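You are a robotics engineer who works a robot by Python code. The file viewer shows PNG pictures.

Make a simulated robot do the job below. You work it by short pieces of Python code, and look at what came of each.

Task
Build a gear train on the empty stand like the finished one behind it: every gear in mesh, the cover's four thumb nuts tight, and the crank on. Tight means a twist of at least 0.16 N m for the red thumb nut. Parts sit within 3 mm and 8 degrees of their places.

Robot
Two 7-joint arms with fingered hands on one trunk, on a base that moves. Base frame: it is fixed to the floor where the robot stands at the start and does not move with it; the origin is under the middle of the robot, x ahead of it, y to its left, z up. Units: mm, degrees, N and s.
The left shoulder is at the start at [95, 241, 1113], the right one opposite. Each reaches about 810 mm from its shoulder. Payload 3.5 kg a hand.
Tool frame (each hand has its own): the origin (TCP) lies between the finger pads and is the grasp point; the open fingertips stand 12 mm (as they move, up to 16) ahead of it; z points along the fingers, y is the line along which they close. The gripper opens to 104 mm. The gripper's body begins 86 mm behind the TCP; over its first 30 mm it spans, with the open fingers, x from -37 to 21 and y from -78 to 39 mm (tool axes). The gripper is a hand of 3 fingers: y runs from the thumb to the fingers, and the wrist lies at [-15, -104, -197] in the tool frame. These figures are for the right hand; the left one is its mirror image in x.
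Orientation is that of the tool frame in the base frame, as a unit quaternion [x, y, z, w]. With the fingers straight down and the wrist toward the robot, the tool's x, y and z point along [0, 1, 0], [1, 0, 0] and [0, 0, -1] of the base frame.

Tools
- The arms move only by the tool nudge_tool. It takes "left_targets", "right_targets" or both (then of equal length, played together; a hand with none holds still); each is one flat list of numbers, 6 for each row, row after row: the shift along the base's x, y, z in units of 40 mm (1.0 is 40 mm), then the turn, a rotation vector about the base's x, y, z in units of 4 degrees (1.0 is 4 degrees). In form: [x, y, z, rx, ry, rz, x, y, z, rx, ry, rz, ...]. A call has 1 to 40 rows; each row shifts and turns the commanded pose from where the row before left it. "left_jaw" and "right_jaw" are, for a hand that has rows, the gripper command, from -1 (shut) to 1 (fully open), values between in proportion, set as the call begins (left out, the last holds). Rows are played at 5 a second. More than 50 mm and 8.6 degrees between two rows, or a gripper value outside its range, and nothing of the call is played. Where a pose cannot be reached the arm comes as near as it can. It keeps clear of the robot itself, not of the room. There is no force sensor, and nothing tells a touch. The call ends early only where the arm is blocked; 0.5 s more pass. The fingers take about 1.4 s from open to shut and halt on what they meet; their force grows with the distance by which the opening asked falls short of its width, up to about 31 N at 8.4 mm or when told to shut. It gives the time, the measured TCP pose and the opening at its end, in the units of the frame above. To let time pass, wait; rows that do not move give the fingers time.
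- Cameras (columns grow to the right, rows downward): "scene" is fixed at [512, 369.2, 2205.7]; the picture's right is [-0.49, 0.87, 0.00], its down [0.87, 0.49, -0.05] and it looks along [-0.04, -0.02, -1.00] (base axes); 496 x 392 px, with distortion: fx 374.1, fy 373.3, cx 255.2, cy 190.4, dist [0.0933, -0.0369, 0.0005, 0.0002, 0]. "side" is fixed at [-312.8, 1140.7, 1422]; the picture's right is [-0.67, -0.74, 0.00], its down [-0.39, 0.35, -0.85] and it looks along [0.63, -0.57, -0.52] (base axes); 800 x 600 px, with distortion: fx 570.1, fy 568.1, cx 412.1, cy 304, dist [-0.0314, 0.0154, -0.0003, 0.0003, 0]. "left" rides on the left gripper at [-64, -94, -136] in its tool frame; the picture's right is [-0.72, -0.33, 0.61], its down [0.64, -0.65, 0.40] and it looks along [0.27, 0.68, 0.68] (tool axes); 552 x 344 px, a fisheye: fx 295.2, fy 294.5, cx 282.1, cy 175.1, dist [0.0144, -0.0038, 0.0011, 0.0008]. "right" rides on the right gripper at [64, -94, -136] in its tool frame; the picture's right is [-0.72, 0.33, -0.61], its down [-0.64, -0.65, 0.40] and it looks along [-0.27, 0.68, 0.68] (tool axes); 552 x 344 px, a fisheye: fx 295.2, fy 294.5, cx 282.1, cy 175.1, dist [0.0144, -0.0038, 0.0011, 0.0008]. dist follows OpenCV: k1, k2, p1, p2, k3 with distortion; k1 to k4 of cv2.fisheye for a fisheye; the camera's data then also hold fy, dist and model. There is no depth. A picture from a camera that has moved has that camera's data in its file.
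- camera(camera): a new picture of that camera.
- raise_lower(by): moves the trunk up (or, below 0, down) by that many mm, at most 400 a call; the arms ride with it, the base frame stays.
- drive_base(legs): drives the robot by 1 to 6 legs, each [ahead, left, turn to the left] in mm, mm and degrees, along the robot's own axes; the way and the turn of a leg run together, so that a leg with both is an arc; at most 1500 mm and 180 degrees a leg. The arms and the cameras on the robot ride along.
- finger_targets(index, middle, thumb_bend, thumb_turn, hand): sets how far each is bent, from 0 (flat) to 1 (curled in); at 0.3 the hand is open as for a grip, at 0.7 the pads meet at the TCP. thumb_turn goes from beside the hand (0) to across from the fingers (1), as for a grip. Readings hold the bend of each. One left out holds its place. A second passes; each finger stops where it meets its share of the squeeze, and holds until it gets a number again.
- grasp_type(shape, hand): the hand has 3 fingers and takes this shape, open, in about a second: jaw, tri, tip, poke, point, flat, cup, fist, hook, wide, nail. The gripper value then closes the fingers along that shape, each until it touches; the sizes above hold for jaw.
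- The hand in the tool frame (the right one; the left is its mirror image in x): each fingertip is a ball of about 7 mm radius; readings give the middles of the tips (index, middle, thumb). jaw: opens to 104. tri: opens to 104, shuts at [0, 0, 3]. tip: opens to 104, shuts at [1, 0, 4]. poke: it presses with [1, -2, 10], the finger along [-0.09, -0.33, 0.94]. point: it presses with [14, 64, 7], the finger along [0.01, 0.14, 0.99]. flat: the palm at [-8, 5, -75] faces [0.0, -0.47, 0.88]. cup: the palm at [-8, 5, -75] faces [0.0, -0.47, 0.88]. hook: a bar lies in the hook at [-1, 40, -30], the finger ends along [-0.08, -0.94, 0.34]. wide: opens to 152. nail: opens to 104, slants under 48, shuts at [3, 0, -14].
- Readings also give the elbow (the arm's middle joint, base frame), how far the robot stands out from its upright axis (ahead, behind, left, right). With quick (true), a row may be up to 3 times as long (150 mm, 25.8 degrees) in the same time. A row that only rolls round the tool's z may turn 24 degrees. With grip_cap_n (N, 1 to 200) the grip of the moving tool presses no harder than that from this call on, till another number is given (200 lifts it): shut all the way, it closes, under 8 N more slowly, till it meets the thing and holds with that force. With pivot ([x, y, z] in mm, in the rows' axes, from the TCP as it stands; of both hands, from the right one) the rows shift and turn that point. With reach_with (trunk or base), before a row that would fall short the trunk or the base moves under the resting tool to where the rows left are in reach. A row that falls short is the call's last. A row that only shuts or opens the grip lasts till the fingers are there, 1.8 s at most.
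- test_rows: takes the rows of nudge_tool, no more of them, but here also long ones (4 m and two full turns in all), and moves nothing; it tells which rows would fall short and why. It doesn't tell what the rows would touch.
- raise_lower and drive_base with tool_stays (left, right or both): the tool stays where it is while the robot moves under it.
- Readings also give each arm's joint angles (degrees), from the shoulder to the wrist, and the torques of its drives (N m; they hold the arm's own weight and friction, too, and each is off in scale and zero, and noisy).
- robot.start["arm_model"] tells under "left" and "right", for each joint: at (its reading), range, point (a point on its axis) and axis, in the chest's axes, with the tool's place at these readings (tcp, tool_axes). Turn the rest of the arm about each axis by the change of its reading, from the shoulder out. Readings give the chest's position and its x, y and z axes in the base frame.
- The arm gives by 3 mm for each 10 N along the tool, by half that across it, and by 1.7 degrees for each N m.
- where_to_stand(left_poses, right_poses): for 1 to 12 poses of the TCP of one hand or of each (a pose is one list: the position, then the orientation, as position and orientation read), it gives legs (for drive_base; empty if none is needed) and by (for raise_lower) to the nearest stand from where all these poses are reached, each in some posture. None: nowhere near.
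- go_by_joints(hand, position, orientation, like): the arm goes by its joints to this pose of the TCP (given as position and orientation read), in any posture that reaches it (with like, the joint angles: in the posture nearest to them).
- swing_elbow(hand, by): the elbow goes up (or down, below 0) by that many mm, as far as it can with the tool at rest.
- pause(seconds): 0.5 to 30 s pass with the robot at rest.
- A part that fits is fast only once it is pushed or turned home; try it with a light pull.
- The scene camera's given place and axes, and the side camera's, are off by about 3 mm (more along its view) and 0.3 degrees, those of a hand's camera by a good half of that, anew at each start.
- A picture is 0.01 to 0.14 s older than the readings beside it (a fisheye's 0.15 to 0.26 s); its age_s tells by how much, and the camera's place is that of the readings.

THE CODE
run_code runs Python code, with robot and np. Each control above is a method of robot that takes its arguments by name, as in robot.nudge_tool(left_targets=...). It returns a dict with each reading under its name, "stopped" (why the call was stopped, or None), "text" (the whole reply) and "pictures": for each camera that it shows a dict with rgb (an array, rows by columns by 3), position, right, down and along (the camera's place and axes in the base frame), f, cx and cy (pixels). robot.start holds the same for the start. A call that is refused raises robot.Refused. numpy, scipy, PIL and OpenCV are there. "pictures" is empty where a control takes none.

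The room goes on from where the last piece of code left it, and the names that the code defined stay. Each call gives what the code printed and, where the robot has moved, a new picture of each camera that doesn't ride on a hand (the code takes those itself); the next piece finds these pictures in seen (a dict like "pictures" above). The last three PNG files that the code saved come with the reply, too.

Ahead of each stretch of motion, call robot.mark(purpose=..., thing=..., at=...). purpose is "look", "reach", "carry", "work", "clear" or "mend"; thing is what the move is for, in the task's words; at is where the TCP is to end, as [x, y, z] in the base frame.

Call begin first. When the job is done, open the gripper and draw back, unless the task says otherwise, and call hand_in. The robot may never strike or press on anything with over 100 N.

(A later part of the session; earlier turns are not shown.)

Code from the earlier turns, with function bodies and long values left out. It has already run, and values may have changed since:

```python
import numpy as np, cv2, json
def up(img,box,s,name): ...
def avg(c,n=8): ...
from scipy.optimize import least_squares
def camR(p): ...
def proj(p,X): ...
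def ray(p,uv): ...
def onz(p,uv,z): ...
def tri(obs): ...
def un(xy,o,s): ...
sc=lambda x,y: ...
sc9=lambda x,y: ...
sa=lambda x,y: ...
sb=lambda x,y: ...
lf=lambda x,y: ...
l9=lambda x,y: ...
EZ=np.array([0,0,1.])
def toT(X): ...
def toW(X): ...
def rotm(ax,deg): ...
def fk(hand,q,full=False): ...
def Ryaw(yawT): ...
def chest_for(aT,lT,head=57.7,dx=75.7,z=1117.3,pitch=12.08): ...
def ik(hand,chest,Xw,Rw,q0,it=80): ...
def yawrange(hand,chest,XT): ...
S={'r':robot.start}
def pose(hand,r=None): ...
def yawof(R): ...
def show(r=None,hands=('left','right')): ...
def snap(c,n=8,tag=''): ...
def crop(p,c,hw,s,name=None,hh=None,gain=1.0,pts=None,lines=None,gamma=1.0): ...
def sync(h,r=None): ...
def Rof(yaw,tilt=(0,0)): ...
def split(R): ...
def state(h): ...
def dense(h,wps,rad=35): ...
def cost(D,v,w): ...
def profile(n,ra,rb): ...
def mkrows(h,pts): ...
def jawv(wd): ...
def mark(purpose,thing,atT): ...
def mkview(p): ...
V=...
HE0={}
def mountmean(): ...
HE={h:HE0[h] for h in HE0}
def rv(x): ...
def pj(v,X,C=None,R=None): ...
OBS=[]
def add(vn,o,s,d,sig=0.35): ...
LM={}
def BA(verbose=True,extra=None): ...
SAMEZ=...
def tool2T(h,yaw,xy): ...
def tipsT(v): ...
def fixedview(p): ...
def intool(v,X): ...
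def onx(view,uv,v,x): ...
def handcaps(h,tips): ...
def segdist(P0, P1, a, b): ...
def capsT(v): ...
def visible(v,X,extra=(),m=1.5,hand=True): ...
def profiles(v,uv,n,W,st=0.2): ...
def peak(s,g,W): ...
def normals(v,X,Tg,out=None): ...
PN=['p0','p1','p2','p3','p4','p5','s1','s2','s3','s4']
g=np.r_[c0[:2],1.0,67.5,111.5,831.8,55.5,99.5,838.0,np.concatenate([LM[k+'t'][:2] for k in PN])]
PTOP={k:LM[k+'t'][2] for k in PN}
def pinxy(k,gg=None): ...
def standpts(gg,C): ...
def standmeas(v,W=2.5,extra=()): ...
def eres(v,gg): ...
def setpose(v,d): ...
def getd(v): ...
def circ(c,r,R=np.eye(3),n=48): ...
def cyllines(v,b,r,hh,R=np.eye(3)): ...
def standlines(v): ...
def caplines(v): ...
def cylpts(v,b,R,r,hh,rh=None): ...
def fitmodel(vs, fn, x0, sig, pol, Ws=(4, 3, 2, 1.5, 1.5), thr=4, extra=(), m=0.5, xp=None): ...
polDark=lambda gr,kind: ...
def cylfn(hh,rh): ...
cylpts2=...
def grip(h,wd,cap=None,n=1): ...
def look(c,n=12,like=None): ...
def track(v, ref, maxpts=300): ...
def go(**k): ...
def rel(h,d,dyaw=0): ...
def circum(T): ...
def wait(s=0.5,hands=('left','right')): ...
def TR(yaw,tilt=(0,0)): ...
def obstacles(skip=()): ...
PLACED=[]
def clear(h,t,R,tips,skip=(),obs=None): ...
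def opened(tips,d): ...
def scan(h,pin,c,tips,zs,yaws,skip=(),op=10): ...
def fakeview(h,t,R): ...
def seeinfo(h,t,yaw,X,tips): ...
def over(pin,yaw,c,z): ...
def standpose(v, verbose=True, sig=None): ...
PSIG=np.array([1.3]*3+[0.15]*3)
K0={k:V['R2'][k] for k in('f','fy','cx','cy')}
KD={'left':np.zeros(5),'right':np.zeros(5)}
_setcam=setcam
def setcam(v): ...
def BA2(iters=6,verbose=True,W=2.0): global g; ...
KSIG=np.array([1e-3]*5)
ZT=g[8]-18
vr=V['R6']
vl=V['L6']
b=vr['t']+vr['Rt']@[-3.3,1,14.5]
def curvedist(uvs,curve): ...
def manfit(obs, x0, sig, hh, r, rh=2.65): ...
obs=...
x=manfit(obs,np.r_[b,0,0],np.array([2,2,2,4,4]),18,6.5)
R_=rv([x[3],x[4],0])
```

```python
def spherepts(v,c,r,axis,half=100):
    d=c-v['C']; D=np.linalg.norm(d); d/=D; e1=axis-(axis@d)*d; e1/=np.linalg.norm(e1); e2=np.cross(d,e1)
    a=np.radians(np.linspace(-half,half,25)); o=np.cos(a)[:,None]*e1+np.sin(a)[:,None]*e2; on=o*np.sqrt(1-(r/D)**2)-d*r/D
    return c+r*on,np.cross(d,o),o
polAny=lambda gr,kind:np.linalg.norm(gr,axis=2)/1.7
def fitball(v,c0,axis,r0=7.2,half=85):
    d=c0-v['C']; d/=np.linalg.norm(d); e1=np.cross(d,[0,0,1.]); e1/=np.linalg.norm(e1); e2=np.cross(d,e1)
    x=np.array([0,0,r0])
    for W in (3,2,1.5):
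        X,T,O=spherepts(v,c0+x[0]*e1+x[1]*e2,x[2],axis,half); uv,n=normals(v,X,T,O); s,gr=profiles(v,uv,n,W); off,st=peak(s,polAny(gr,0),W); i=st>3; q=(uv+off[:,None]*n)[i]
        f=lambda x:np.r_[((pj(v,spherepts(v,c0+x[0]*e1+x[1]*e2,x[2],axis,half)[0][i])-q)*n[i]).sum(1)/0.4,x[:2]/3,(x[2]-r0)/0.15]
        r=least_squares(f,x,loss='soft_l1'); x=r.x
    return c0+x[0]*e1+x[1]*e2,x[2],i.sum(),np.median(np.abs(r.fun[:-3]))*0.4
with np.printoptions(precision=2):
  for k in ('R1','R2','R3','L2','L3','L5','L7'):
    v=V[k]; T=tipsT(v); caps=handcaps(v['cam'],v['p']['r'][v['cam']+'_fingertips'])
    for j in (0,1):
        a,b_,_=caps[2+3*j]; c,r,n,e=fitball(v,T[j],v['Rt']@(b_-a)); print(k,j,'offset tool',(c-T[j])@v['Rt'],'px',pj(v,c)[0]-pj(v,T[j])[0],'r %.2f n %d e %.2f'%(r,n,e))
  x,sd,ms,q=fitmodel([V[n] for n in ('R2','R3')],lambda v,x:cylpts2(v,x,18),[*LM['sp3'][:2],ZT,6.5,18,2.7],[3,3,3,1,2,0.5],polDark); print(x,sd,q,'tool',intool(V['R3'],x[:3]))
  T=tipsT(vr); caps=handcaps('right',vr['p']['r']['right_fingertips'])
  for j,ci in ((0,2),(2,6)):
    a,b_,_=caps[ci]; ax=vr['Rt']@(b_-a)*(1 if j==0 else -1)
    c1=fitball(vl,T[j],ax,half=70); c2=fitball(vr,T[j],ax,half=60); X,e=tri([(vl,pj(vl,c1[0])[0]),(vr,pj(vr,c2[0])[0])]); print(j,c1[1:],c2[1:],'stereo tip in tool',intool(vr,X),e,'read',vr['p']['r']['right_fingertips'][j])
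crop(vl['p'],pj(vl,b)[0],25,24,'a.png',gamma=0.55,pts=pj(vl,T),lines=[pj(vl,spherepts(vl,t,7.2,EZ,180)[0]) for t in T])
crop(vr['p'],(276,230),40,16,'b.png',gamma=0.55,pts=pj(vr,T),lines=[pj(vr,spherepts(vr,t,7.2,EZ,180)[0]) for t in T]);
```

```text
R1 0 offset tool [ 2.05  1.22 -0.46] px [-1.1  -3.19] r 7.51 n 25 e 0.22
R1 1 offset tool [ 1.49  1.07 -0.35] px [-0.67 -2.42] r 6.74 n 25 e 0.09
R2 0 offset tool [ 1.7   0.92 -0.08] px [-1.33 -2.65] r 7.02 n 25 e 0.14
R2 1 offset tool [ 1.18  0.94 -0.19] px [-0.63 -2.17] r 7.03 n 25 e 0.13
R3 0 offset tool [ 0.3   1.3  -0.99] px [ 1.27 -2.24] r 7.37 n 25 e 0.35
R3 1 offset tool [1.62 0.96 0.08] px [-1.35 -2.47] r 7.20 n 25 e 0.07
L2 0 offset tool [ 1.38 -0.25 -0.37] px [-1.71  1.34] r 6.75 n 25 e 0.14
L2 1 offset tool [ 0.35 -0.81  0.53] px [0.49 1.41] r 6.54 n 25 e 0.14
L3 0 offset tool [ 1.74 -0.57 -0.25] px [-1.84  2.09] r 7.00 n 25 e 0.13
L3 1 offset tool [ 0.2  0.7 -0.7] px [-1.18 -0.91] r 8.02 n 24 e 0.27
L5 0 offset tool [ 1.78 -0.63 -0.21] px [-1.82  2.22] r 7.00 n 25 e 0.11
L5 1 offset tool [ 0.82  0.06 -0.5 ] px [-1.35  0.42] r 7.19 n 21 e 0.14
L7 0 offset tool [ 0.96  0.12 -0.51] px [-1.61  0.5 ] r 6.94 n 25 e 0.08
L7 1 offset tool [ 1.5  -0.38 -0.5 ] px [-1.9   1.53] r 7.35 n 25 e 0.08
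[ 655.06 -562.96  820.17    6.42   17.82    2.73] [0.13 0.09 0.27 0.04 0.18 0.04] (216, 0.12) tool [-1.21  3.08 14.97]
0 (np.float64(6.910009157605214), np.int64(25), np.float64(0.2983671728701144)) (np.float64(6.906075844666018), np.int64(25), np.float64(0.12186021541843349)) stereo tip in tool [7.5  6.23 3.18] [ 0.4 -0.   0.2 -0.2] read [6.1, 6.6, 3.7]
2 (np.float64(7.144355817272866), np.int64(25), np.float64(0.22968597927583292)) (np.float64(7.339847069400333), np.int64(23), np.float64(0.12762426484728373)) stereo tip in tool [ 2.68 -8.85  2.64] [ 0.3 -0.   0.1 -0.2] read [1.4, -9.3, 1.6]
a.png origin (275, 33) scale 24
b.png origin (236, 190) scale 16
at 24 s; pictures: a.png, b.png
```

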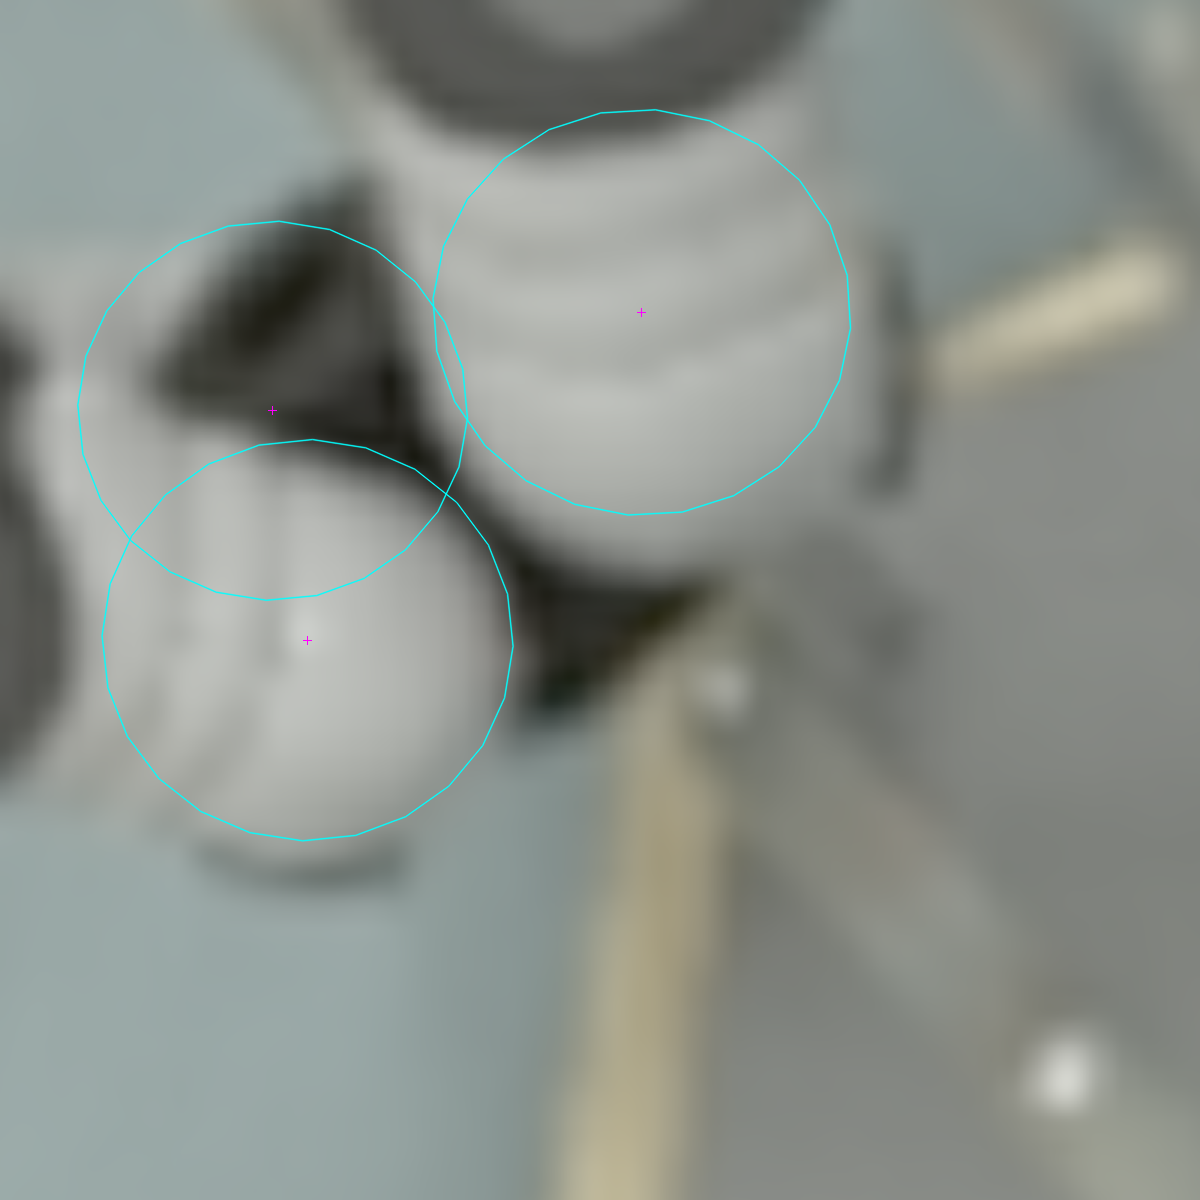

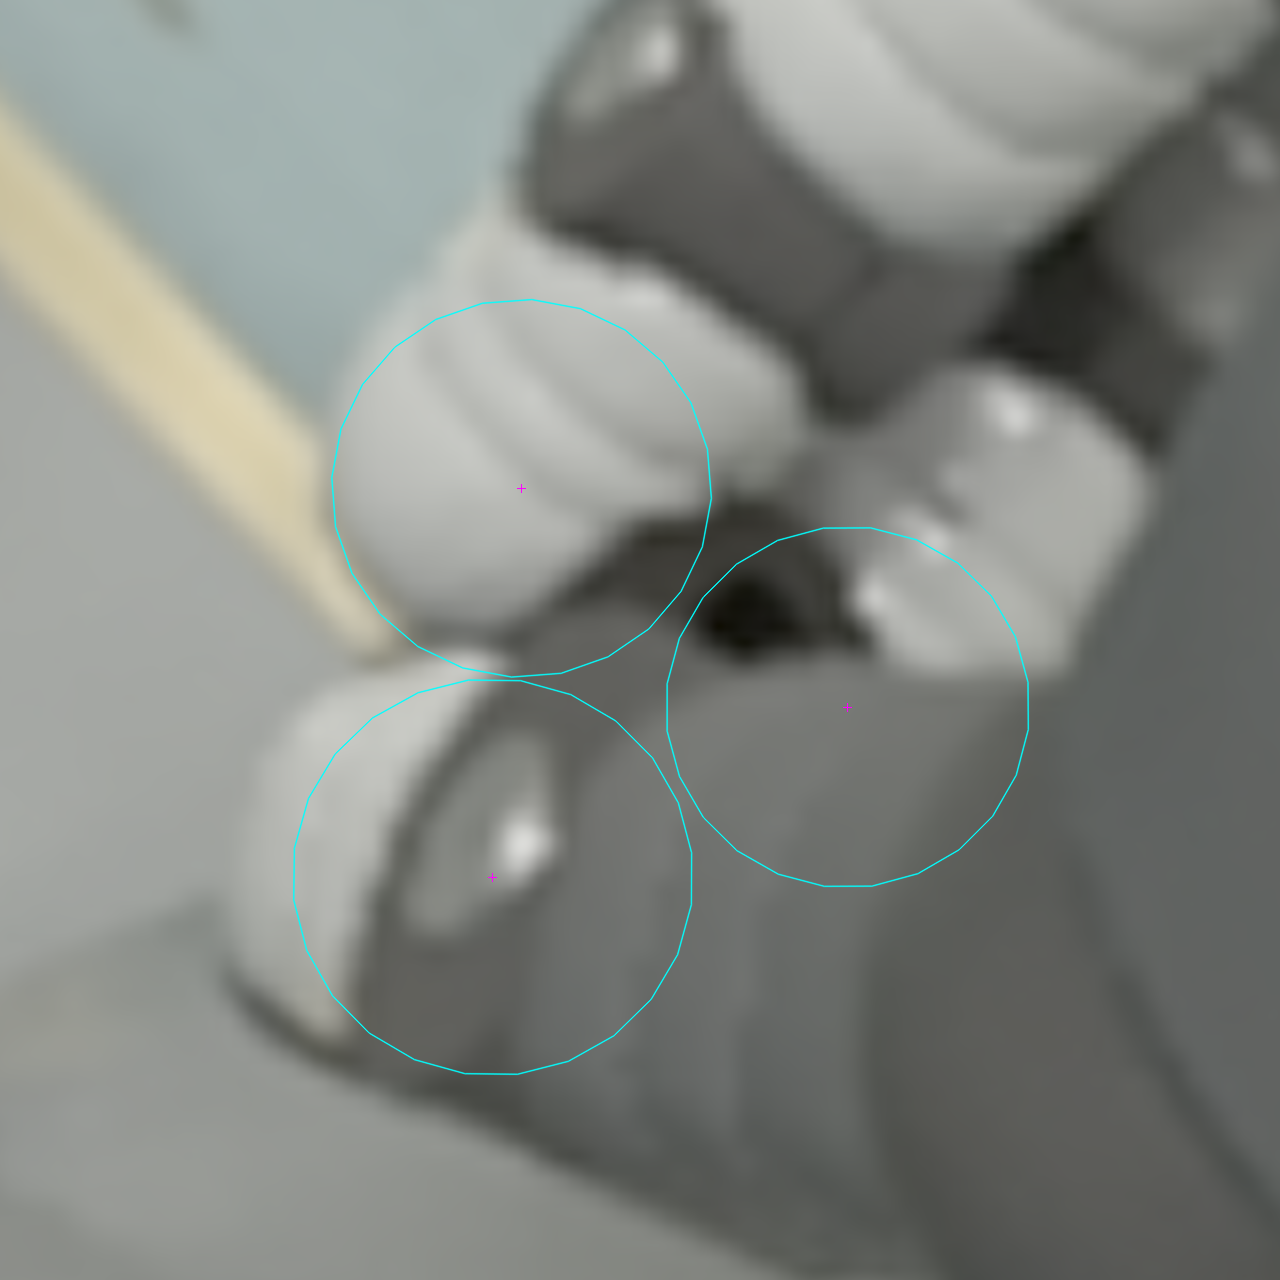

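```python
for h,d in (('right',np.array([1.45,0.8,0.0])),('left',np.array([1.2,-0.3,-0.3]))):
    HE[h]=(HE[h][0]-d,HE[h][1])
    for v in V.values():
        if v['cam']==h: v['t']=v['t']+v['Rt']@d; setcam(v)
print(HE['right'][0],HE['left'][0])
def curvedist(uvs,curve):
    out=[]
    for q in uvs:
        a=curve[:-1]; d=curve[1:]-a; t=np.clip(((q-a)*d).sum(1)/((d*d).sum(1)+1e-12),0,1); e=q-(a+t[:,None]*d); i=np.argmin((e*e).sum(1))
        out.append(np.sign(e[i,0]*d[i,1]-e[i,1]*d[i,0])*np.linalg.norm(e[i]))
    return np.array(out)
def manfit(obs,x0,sig,hh,r,rh=2.65,ch=0.2,thru=None):
    def res(x):
        R=rv([x[3],x[4],0]); b=x[:3]; out=[]
        for v,o,s,kind,pts in obs:
            q=np.array([un(p,o,s) for p in pts])
            if kind=='c': out.append((pj(v,b+R[:,2]*hh)[0]-q[0])/0.5); continue
            if kind=='side':
                L=cyllines(v,b,r,hh,R)[2:]; d=np.array([curvedist(q,l) for l in L]); out.append(d[np.argmin(np.abs(d),0),np.arange(len(q))]/0.4); continue
            c={'top':circ(b+R[:,2]*(hh-ch),r-ch,R,96),'bot':circ(b+R[:,2]*ch,r-ch,R,96),'hole':circ(b+R[:,2]*hh,rh,R,96)}[kind]
            out.append(curvedist(q,pj(v,c))/0.5)
        if thru is not None: out.append(((thru[0]-b)@R)[:2]/thru[1])
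        return np.r_[np.concatenate(out),(x-x0)/sig]
    r_=least_squares(lambda d:res(x0+d),np.zeros(5),diff_step=None,method='lm'); x=x0+r_.x; sd=np.sqrt(np.diag(np.linalg.inv(r_.jac.T@r_.jac)))
    with np.printoptions(precision=2): print('fit',x,'+-',sd,'res',np.round(r_.fun[:-5]*0.5,1))
    return x
b=vr['t']+vr['Rt']@[-3.3,0.9,14.5]; print(b)
for thru in (None,(vr['t']+vr['Rt']@[-3.3,0.9,3.5],0.5)):
    x=manfit(obs,np.r_[b,0,0],np.array([2,2,2,3,3]),18,6.5,thru=thru)
    R_=rv([x[3],x[4],0]); print('in tool bot',intool(vr,x[:3]),'top',intool(vr,x[:3]+18*R_[:,2]),'pin-bottom',pinxy('p3')-x[:2])
```

```text
[  63.9  -94.3 -133.4] [ -66.7  -95.1 -137. ]
[ 767.2 -401.6  902.3]
fit [ 766.41 -401.07  903.4    -0.29    0.99] +- [0.5  0.58 0.28 1.99 2.08] res [ 0.5  0.5  0.3 -0.1  0.4  0.5  0.8  0.2 -0.3 -0.2 -0.4 -0.2  0.1  0.3 -0.1  0.2  0.2  0.  -0.4  0.1]
in tool bot [-2.7  0.2 13.4] top [-2.6  0.7 -4.6] pin-bottom [ 0.1 -3. ]
fit [ 766.6  -401.39  903.21   -0.55    1.  ] +- [0.46 0.49 0.22 1.96 2.02] res [ 0.5  0.5  0.2 -0.2  0.3  0.5  0.8  0.2 -0.3 -0.1 -0.3 -0.1  0.2  0.4 -0.1  0.2  0.3  0.2 -0.5  0.2  0.3 -0.3]
in tool bot [-3.   0.4 13.6] top [-2.9  0.8 -4.4] pin-bottom [-0.1 -2.7]
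at 24 s; pictures: none, as the robot has not moved
```

```python
INH={'right':np.array([-3.0,0.4,13.6])}
mark('carry','18 mm black spacer',(*pinxy('p3'),853))
def relook(h,n=12,prev=None):
    v=look(h,n)
    if prev is not None: setpose(v,getd(prev))
    return standpose(v,sig=np.array([2.5]*3+[0.25]*3))
def offs(h,v,pin):
    b=v['t']+v['Rt']@INH[h]; print('part bottom',np.round(b,2),'pin-part',np.round(pinxy(pin)-b[:2],2),'gap %.1f'%(b[2]-PTOP[pin])); return np.r_[pinxy(pin)-b[:2],b[2]-PTOP[pin]]
o=offs('right',V['R7'],'p3')
go(R=[rel('right',(o[0],o[1],-(o[2]-2.0)))],nmin=2)
vr=relook('right',prev=V['R7']); o=offs('right',vr,'p3')
vl=relook('left',prev=V['L7']); b=vr['t']+vr['Rt']@INH['right']
crop(vl['p'],(258,15),25,24,'a.png',gamma=0.55,hh=15,lines=cyllines(vl,b,6.5,18)+standlines(vl));
```

```text
part bottom [ 766.9 -401.4  903.1] pin-part [-0.4 -2.7] gap 7.5
right T [ 761.8 -404.1  911.6] yaw 9.8 tilt [ 0.1 -0.2] w 3.2 elb [ 576.8 -702.6 1079.4] q [  95   30  -82  109 -129   82 -111]
t 25.1 base T [ 206.9 -336.8] 57.3 chest [ 283.2 -334.2 1115.3] stopped None
  right cmd [ 763.7 -403.8  911.5   10.     0.     0. ] err [-1.9 -0.4  0.1] tips [[7.2, 6.4, 4.6], [-10.9, 7.6, 4.6], [0.6, -10.2, 2.9]]
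  > right joints allow a turn about the tool's z of: [140.0, -40.0]
right stand fit [ 2.89  1.8   0.22 -0.04 -0.17  0.04] +- [0.13 0.06 0.15] n 376 med 0.13 tcp [ 764.73 -402.35  911.82]
part bottom [ 765.7 -405.2  898.2] pin-part [0.8 1.2] gap 2.6
left stand fit [ 0.31  1.89  0.22  0.14  0.18 -0.14] +- [0.16 0.16 0.29] n 309 med 0.13 tcp [ 751.63 -233.1   836.82]
a.png origin (233, 0) scale 24
at 25 s; pictures: scene, side, a.png
```

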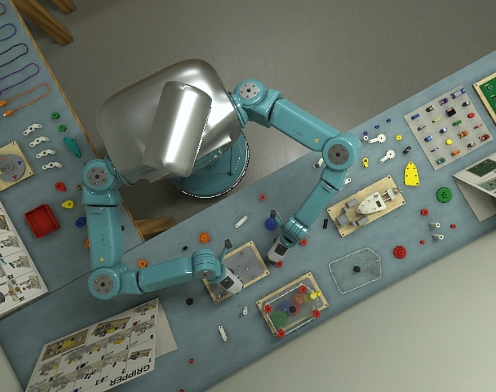

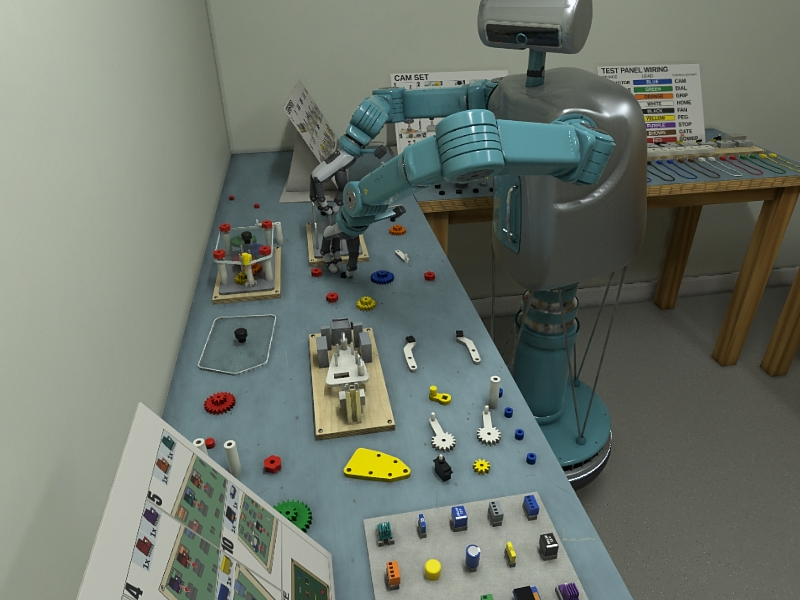

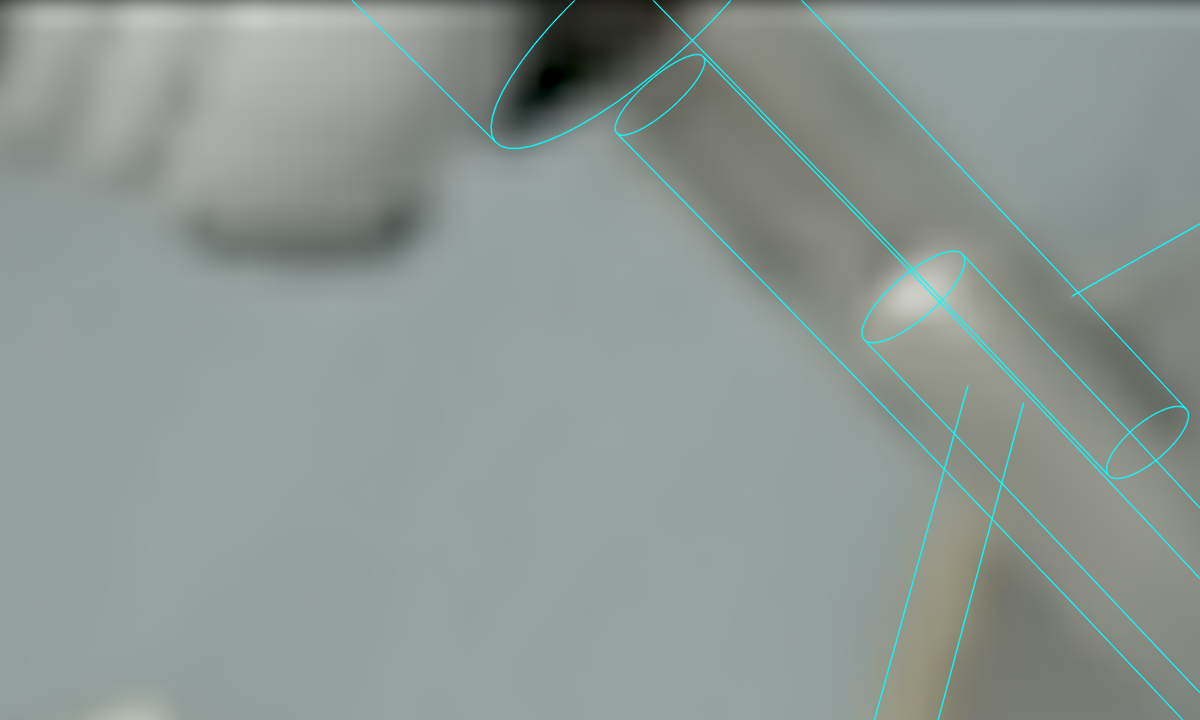

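```python
go(R=[rel('right',(0.6,0.9,-1.0)),rel('right',(0.6,0.9,-7.5))],v=2.2,rad=0.5)
vr=relook('right',prev=vr); o=offs('right',vr,'p3')
vl=relook('left',prev=vl); b=vr['t']+vr['Rt']@INH['right']
crop(vl['p'],(258,15),25,24,'a.png',gamma=0.55,hh=15,lines=cyllines(vl,b,6.5,18)+standlines(vl))
crop(vr['p'],(276,230),25,24,'b.png',gamma=0.55,lines=cyllines(vr,b,6.5,18));
```

```text
right T [ 763.8 -401.7  905.1] yaw 9.8 tilt [ 0.1 -0.2] w 3.2 elb [ 576.6 -698.9 1078.5] q [  94   30  -83  109 -130   81 -111]
t 26.7 base T [ 206.9 -336.8] 57.3 chest [ 283.1 -334.2 1115.4] stopped None
  right cmd [ 764.3 -402.9  904.    10.     0.     0. ] err [-0.6  1.1  1.1] tips [[7.2, 6.4, 4.6], [-10.9, 7.6, 4.6], [0.6, -10.2, 2.9]]
  > right joints allow a turn about the tool's z of: [140.0, -40.0]
right stand fit [ 1.86  0.88 -0.48 -0.02 -0.16  0.04] +- [0.12 0.05 0.15] n 359 med 0.13 tcp [ 765.62 -400.87  904.62]
part bottom [ 766.6 -403.8  891. ] pin-part [-0.1 -0.3] gap -4.6
left stand fit [ 0.3   1.99  0.31  0.02  0.11 -0.13] +- [0.16 0.16 0.29] n 305 med 0.12 tcp [ 751.54 -233.05  836.91]
a.png origin (233, 0) scale 24
b.png origin (251, 205) scale 24
at 27 s; pictures: scene, side, a.png, b.png
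```

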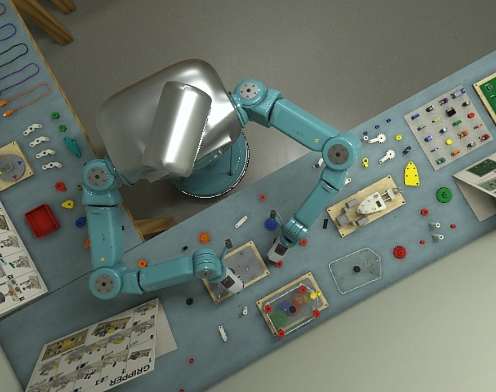

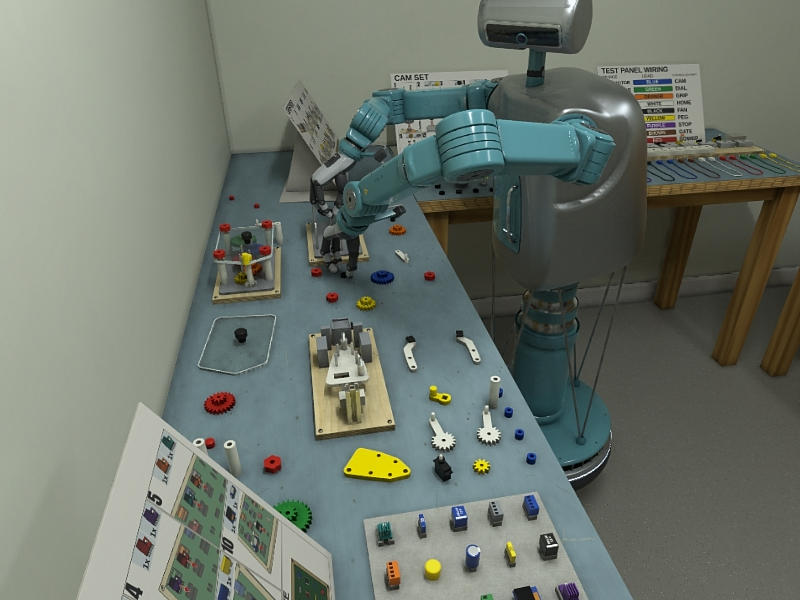

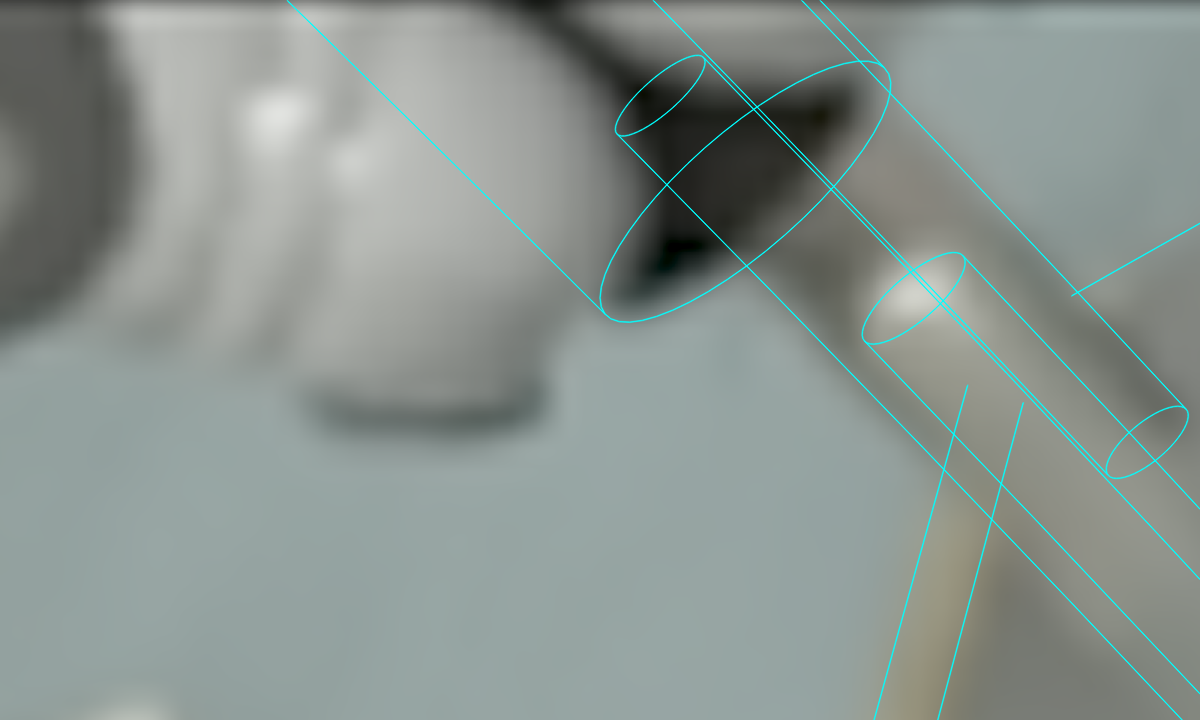

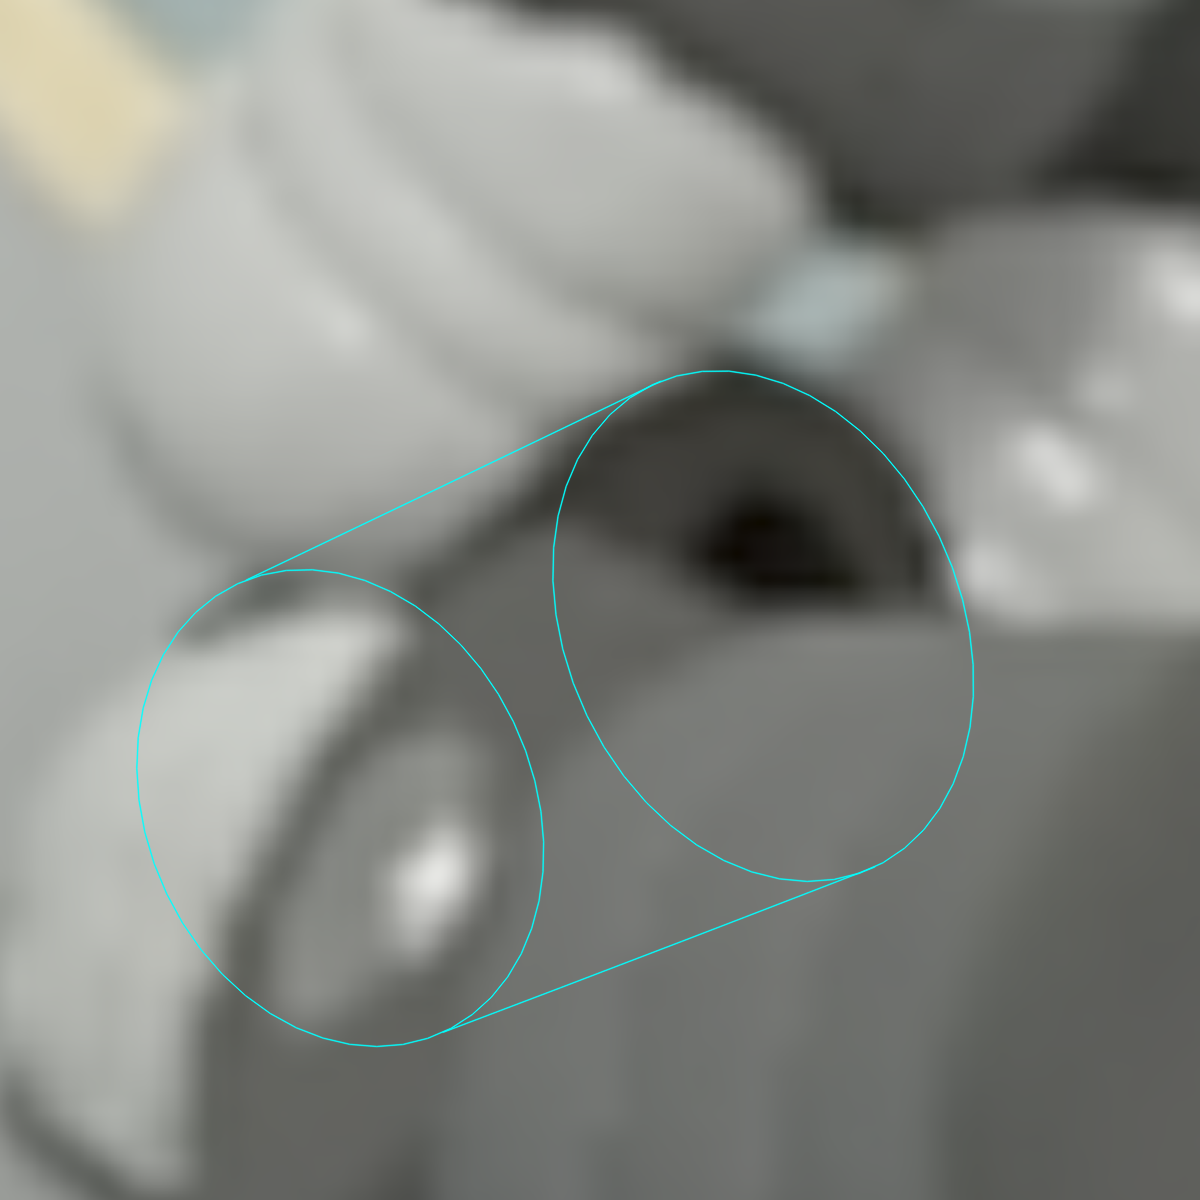

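```python
go(R=[rel('right',(0,-0.2,-51.5))],v=10,rb=3)
mark('clear','18 mm black spacer',(764,-403,935))
grip('right',22)
vr=relook('right',prev=vr); vl=relook('left',prev=vl); b=np.r_[pinxy('p3'),g[8]]
crop(vr['p'],(270,230),50,12,'a.png',gamma=0.55,lines=cyllines(vr,b,6.5,18))
up(vl['p']['rgb'],(0,0,552,344),2.5,'b.png')
print(clear('right',vr['t'],vr['Rt'],S['r']['right_fingertips']))
```

```text
right T [ 762.7 -403.8  853.5] yaw 9.8 tilt [ 0.1 -0.2] w 3.5 elb [ 572.  -702.7 1052.7] q [  89   30  -86  108 -136   77 -109]
t 28.5 base T [ 206.9 -336.8] 57.3 chest [ 283.1 -334.2 1115.4] stopped None
  right cmd [ 764.3 -403.1  852.5   10.     0.     0. ] err [-1.6 -0.7  1. ] tips [[6.9, 5.8, 4.1], [-10.9, 7.6, 4.6], [0.6, -10.2, 2.9]]
  > right joints allow a turn about the tool's z of: [140.0, -40.0]
right T [ 762.8 -403.9  853.5] yaw 9.8 tilt [ 0.1 -0.2] w 22.7 elb [ 572.  -702.7 1052.7] q [  89   30  -86  108 -136   77 -109]
t 29.8 base T [ 206.9 -336.8] 57.3 chest [ 283.2 -334.2 1115.3] stopped None
tips [[5.7, 18.8, 4.4], [-11.0, 19.4, 4.3], [0.1, -18.6, 2.9]] bend [0.61, 0.61, 0.61, 1.0]
right stand fit [ 2.28  2.66 -0.6  -0.01 -0.14  0.08] +- [0.06 0.04 0.1 ] n 282 med 0.12 tcp [ 765.12 -401.2   852.9 ]
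left stand fit [ 0.23  1.81  0.23  0.01  0.01 -0.11] +- [0.16 0.16 0.29] n 288 med 0.14 tcp [ 751.56 -233.17  836.73]
a.png origin (220, 180) scale 12
(9.7, 'p3')
at 30 s; pictures: scene, side, a.png, b.png
```

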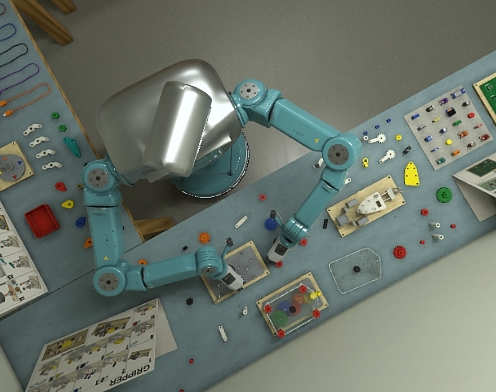

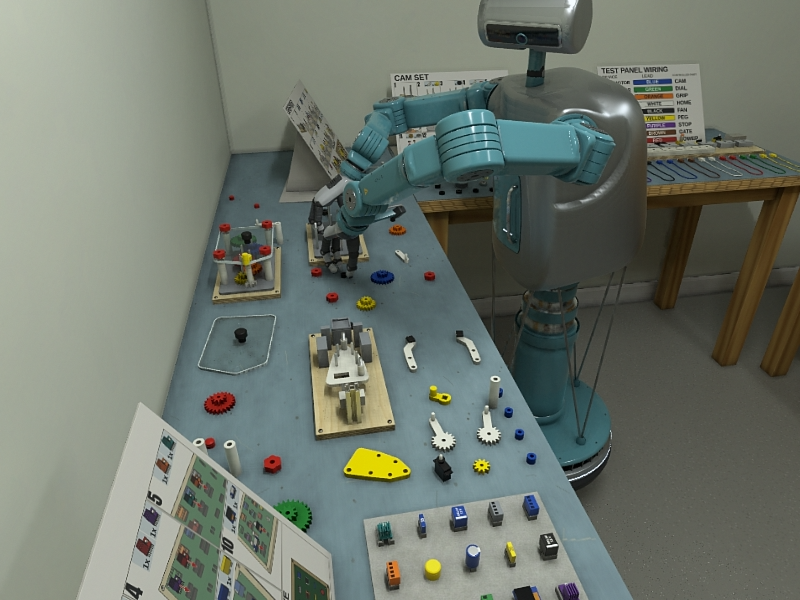

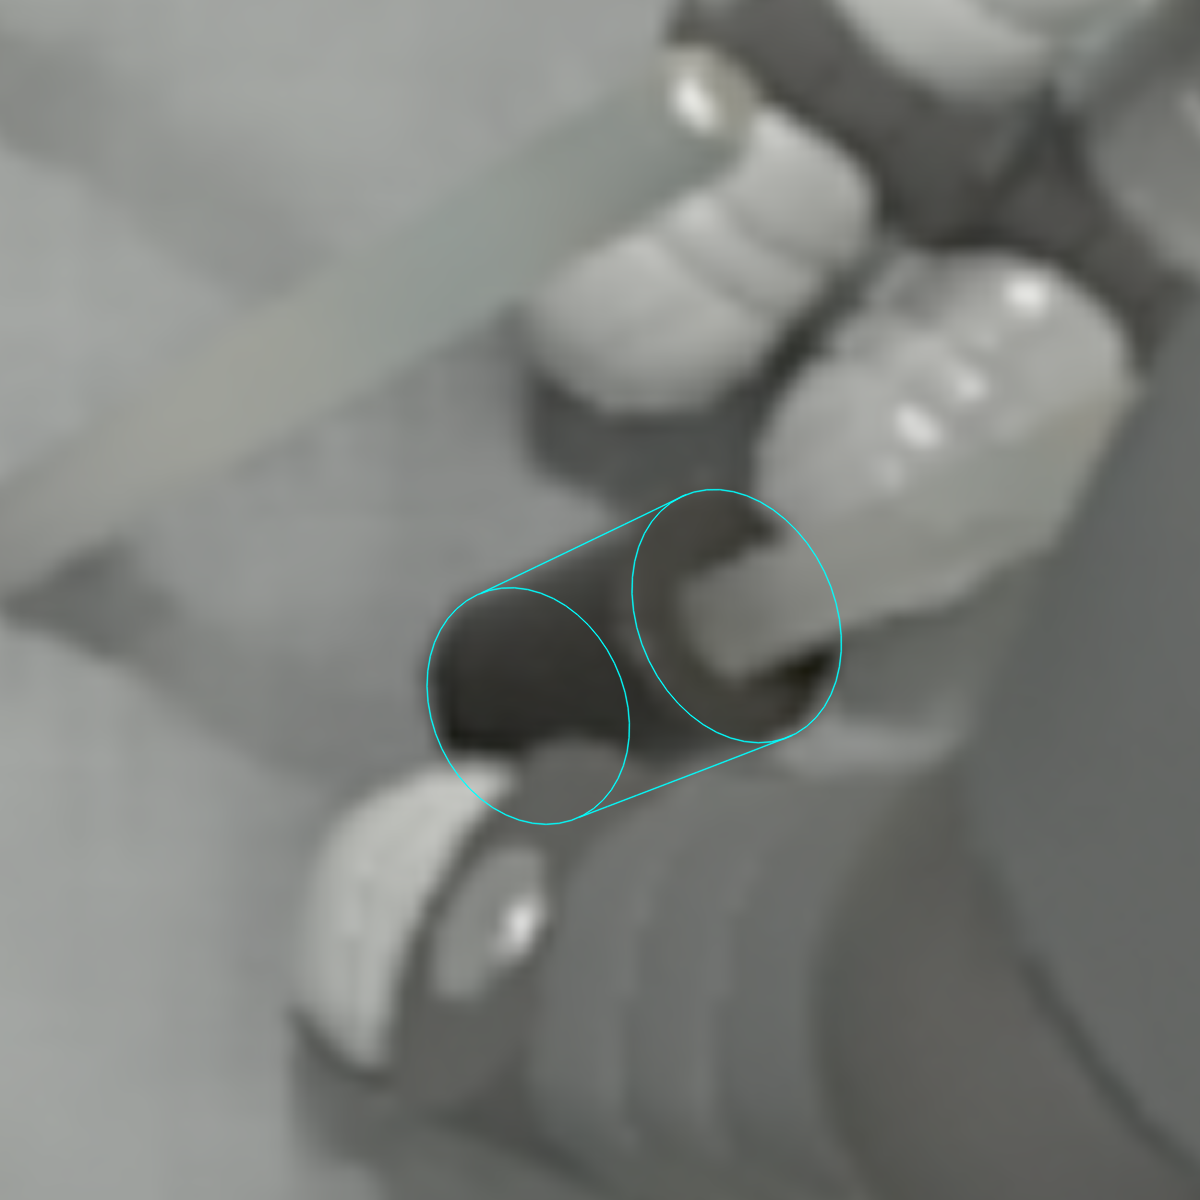

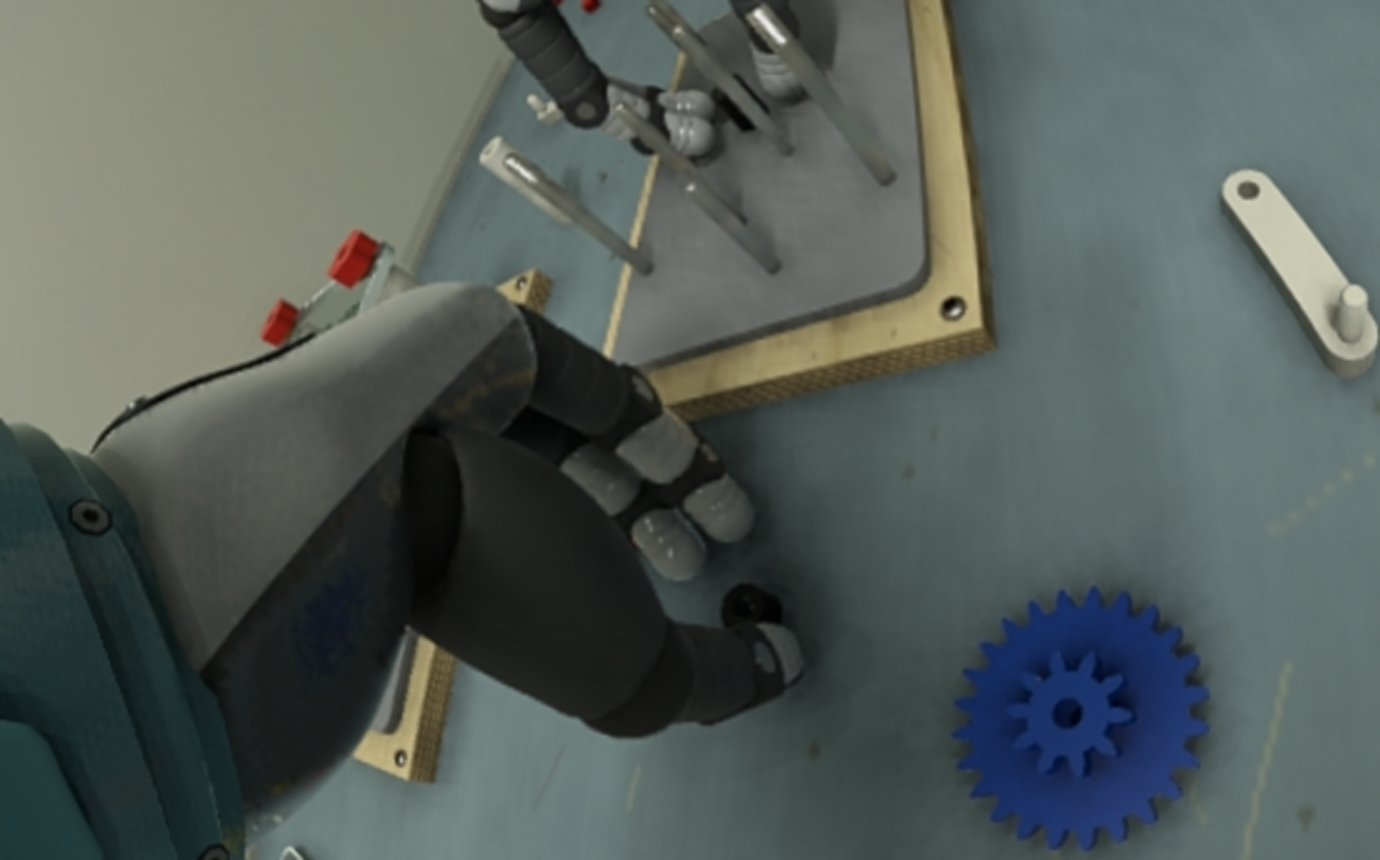

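```python
V['R8']=vr
PLACED.append((np.r_[pinxy('p3'),838],np.r_[pinxy('p3'),850],6.5,'p3'))
with np.printoptions(precision=2):
    x,sd,ms,q=fitmodel([V[n] for n in ('R2','R3')],lambda v,x:cylpts2(v,x,27),[*LM['sp2'][:2],ZT,6.5,27,2.7],[3,3,0.5,1,2,0.5],polDark); print(x,sd,q); sp2=x[:3]
    x,sd,ms,q=fitmodel([V[n] for n in ('L7','R7')],lambda v,x:cylpts2(v,x,9),[*LM['spS2'][:2],ZT,6.5,9,2.7],[3,3,2,1,2,0.5],polDark); print(x,sd,q); spS=x[:3]
print({k:getd(V[k])[:3] for k in('R2','R3','L7','R8')})
tR=np.r_[sp2[:2],0]-TR(50)@[-3.2,0.9,0]-[1.2,1.4,0]; s=state('right'); sl=state('left')
mark('reach','27 mm black spacer',(tR[0],tR[1],840))
a=dict(R=[(s[0],s[1],935),(tR[0],tR[1],940,50),(tR[0],tR[1],875,50)],L=[(sl[0],sl[1],858)],v=30,rad=25,rb=3.5)
go(**a,test=True)
```

```text
[ 601.15 -519.87  819.03    6.48   27.5     2.82] [0.09 0.05 0.35 0.04 0.31 0.03] (216, 0.19)
[ 752.85 -229.34  818.86    6.29    9.65    2.31] [0.08 0.06 0.21 0.06 0.24 0.06] (168, 0.22)
{'R2': array([2.2, 1.9, 0.5]), 'R3': array([1.3, 1.5, 0.8]), 'L7': array([0.2, 2. , 0.3]), 'R8': array([ 2.3,  2.7, -0.6])}
14 rows: every row is in reach
left fingertips at the last pose, as now bent (base frame): [[621.0, 503.0, 854.0], [620.0, 520.0, 854.0], [580.0, 507.0, 855.0]]
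right fingertips at the last pose, as now bent (base frame): [[747.0, 242.0, 871.0], [763.0, 247.0, 871.0], [764.0, 207.0, 872.0]]
at 30 s; pictures: scene, side
```

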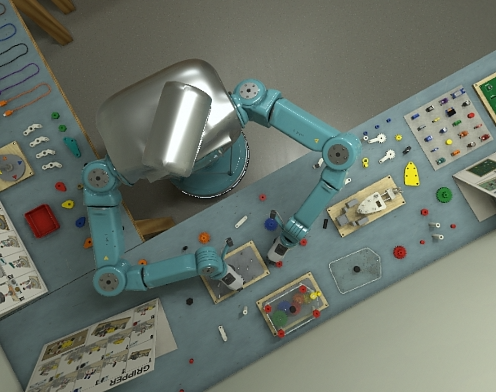

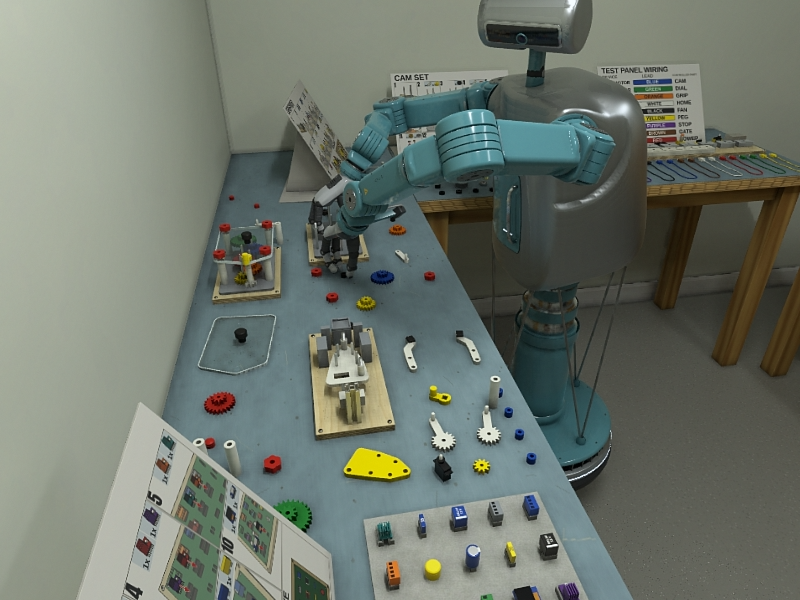

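```python
a['R']=[(s[0],s[1],945),(tR[0],tR[1],945,50),(tR[0],tR[1],875,50)]
go(**a)
mark('mend','9 mm black spacer',(752,-230,826))
r=robot.grasp_type(shape='nail',hand='left'); S['r']=r; print(r['left_fingertips'],r['left_grip_width'],r['left_bend'])
grip('left',24)
ps=snap('side',6); vs=fixedview(ps); vl=relook('left',16,prev=vl); vr=look('right'); setpose(vr,[1.5,1.5,0.6,0,0,0]); standpose(vr); T=tipsT(vl); c=T.mean(0)
crop(ps,pj(vs,c)[0]-[0,10],30,20,'a.png',gamma=0.6,pts=pj(vs,T))
crop(vl['p'],(280,200),90,7,'b.png',gamma=0.55,pts=pj(vl,T))
up(vr['p']['rgb'],(0,0,552,344),2.5,'c.png')
```

```text
left T [ 750.4 -235.7  858.3] yaw -55.0 tilt [ 0.1 -0. ] w 25.0 elb [ 556.1   57.7 1189.4] q [-57 146  51 103  95 -24  11]
right T [ 596.1 -522.1  874.7] yaw 50.1 tilt [ 0.1 -0.1] w 22.3 elb [ 404.5 -859.4 1081.3] q [  85   74  -82  142 -112   53 -158]
t 33.0 base T [ 206.9 -336.8] 57.3 chest [ 284.8 -332.7 1115.1] stopped None
  left cmd [ 750. -235.  858.  -55.    0.    0.] err [ 0.4 -0.7  0.3] tips [[-5.8, 19.8, 4.5], [10.6, 20.2, 3.5], [-0.4, -21.3, 2.6]]
  right cmd [ 596.9 -519.9  875.    50.     0.     0. ] err [-0.8 -2.2 -0.3] tips [[5.8, 17.9, 3.6], [-11.0, 19.4, 4.3], [0.1, -18.6, 2.9]]
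  > left joints allow a turn about the tool's z of: [0.0, 0.0]
  > right joints allow a turn about the tool's z of: [0.0, 0.0]
[[-1.1, 58.4, 2.9], [8.8, -3.2, -44.4], [0.3, -58.5, 2.0]] 99.2 [0.31, 0.91, 0.33, 0.98]
left T [ 750.3 -235.8  858.3] yaw -55.0 tilt [ 0.1 -0. ] w 23.9 elb [ 556.1   57.7 1189.4] q [-57 146  51 103  95 -24  11]
t 36.1 base T [ 206.9 -336.8] 57.3 chest [ 284.7 -332.8 1115.2] stopped None
tips [[-2.3, 17.7, -13.6], [8.2, -4.3, -47.2], [-2.0, -19.9, -14.4]] bend [0.72, 0.93, 0.5, 1.0]
left stand fit [ 1.27  1.81  0.1   0.    0.06 -0.12] +- [0.13 0.13 0.3 ] n 414 med 0.13 tcp [ 751.55 -233.96  858.4 ]
right stand fit [1.42 1.85 0.96 0.22 0.07 0.04] +- [0.48 0.51 0.59] n 223 med 0.18 tcp [ 597.5  -519.98  875.76]
a.png origin (312, 210) scale 20
b.png origin (190, 110) scale 7
at 36 s; pictures: scene, side, a.png, b.png, c.png
```

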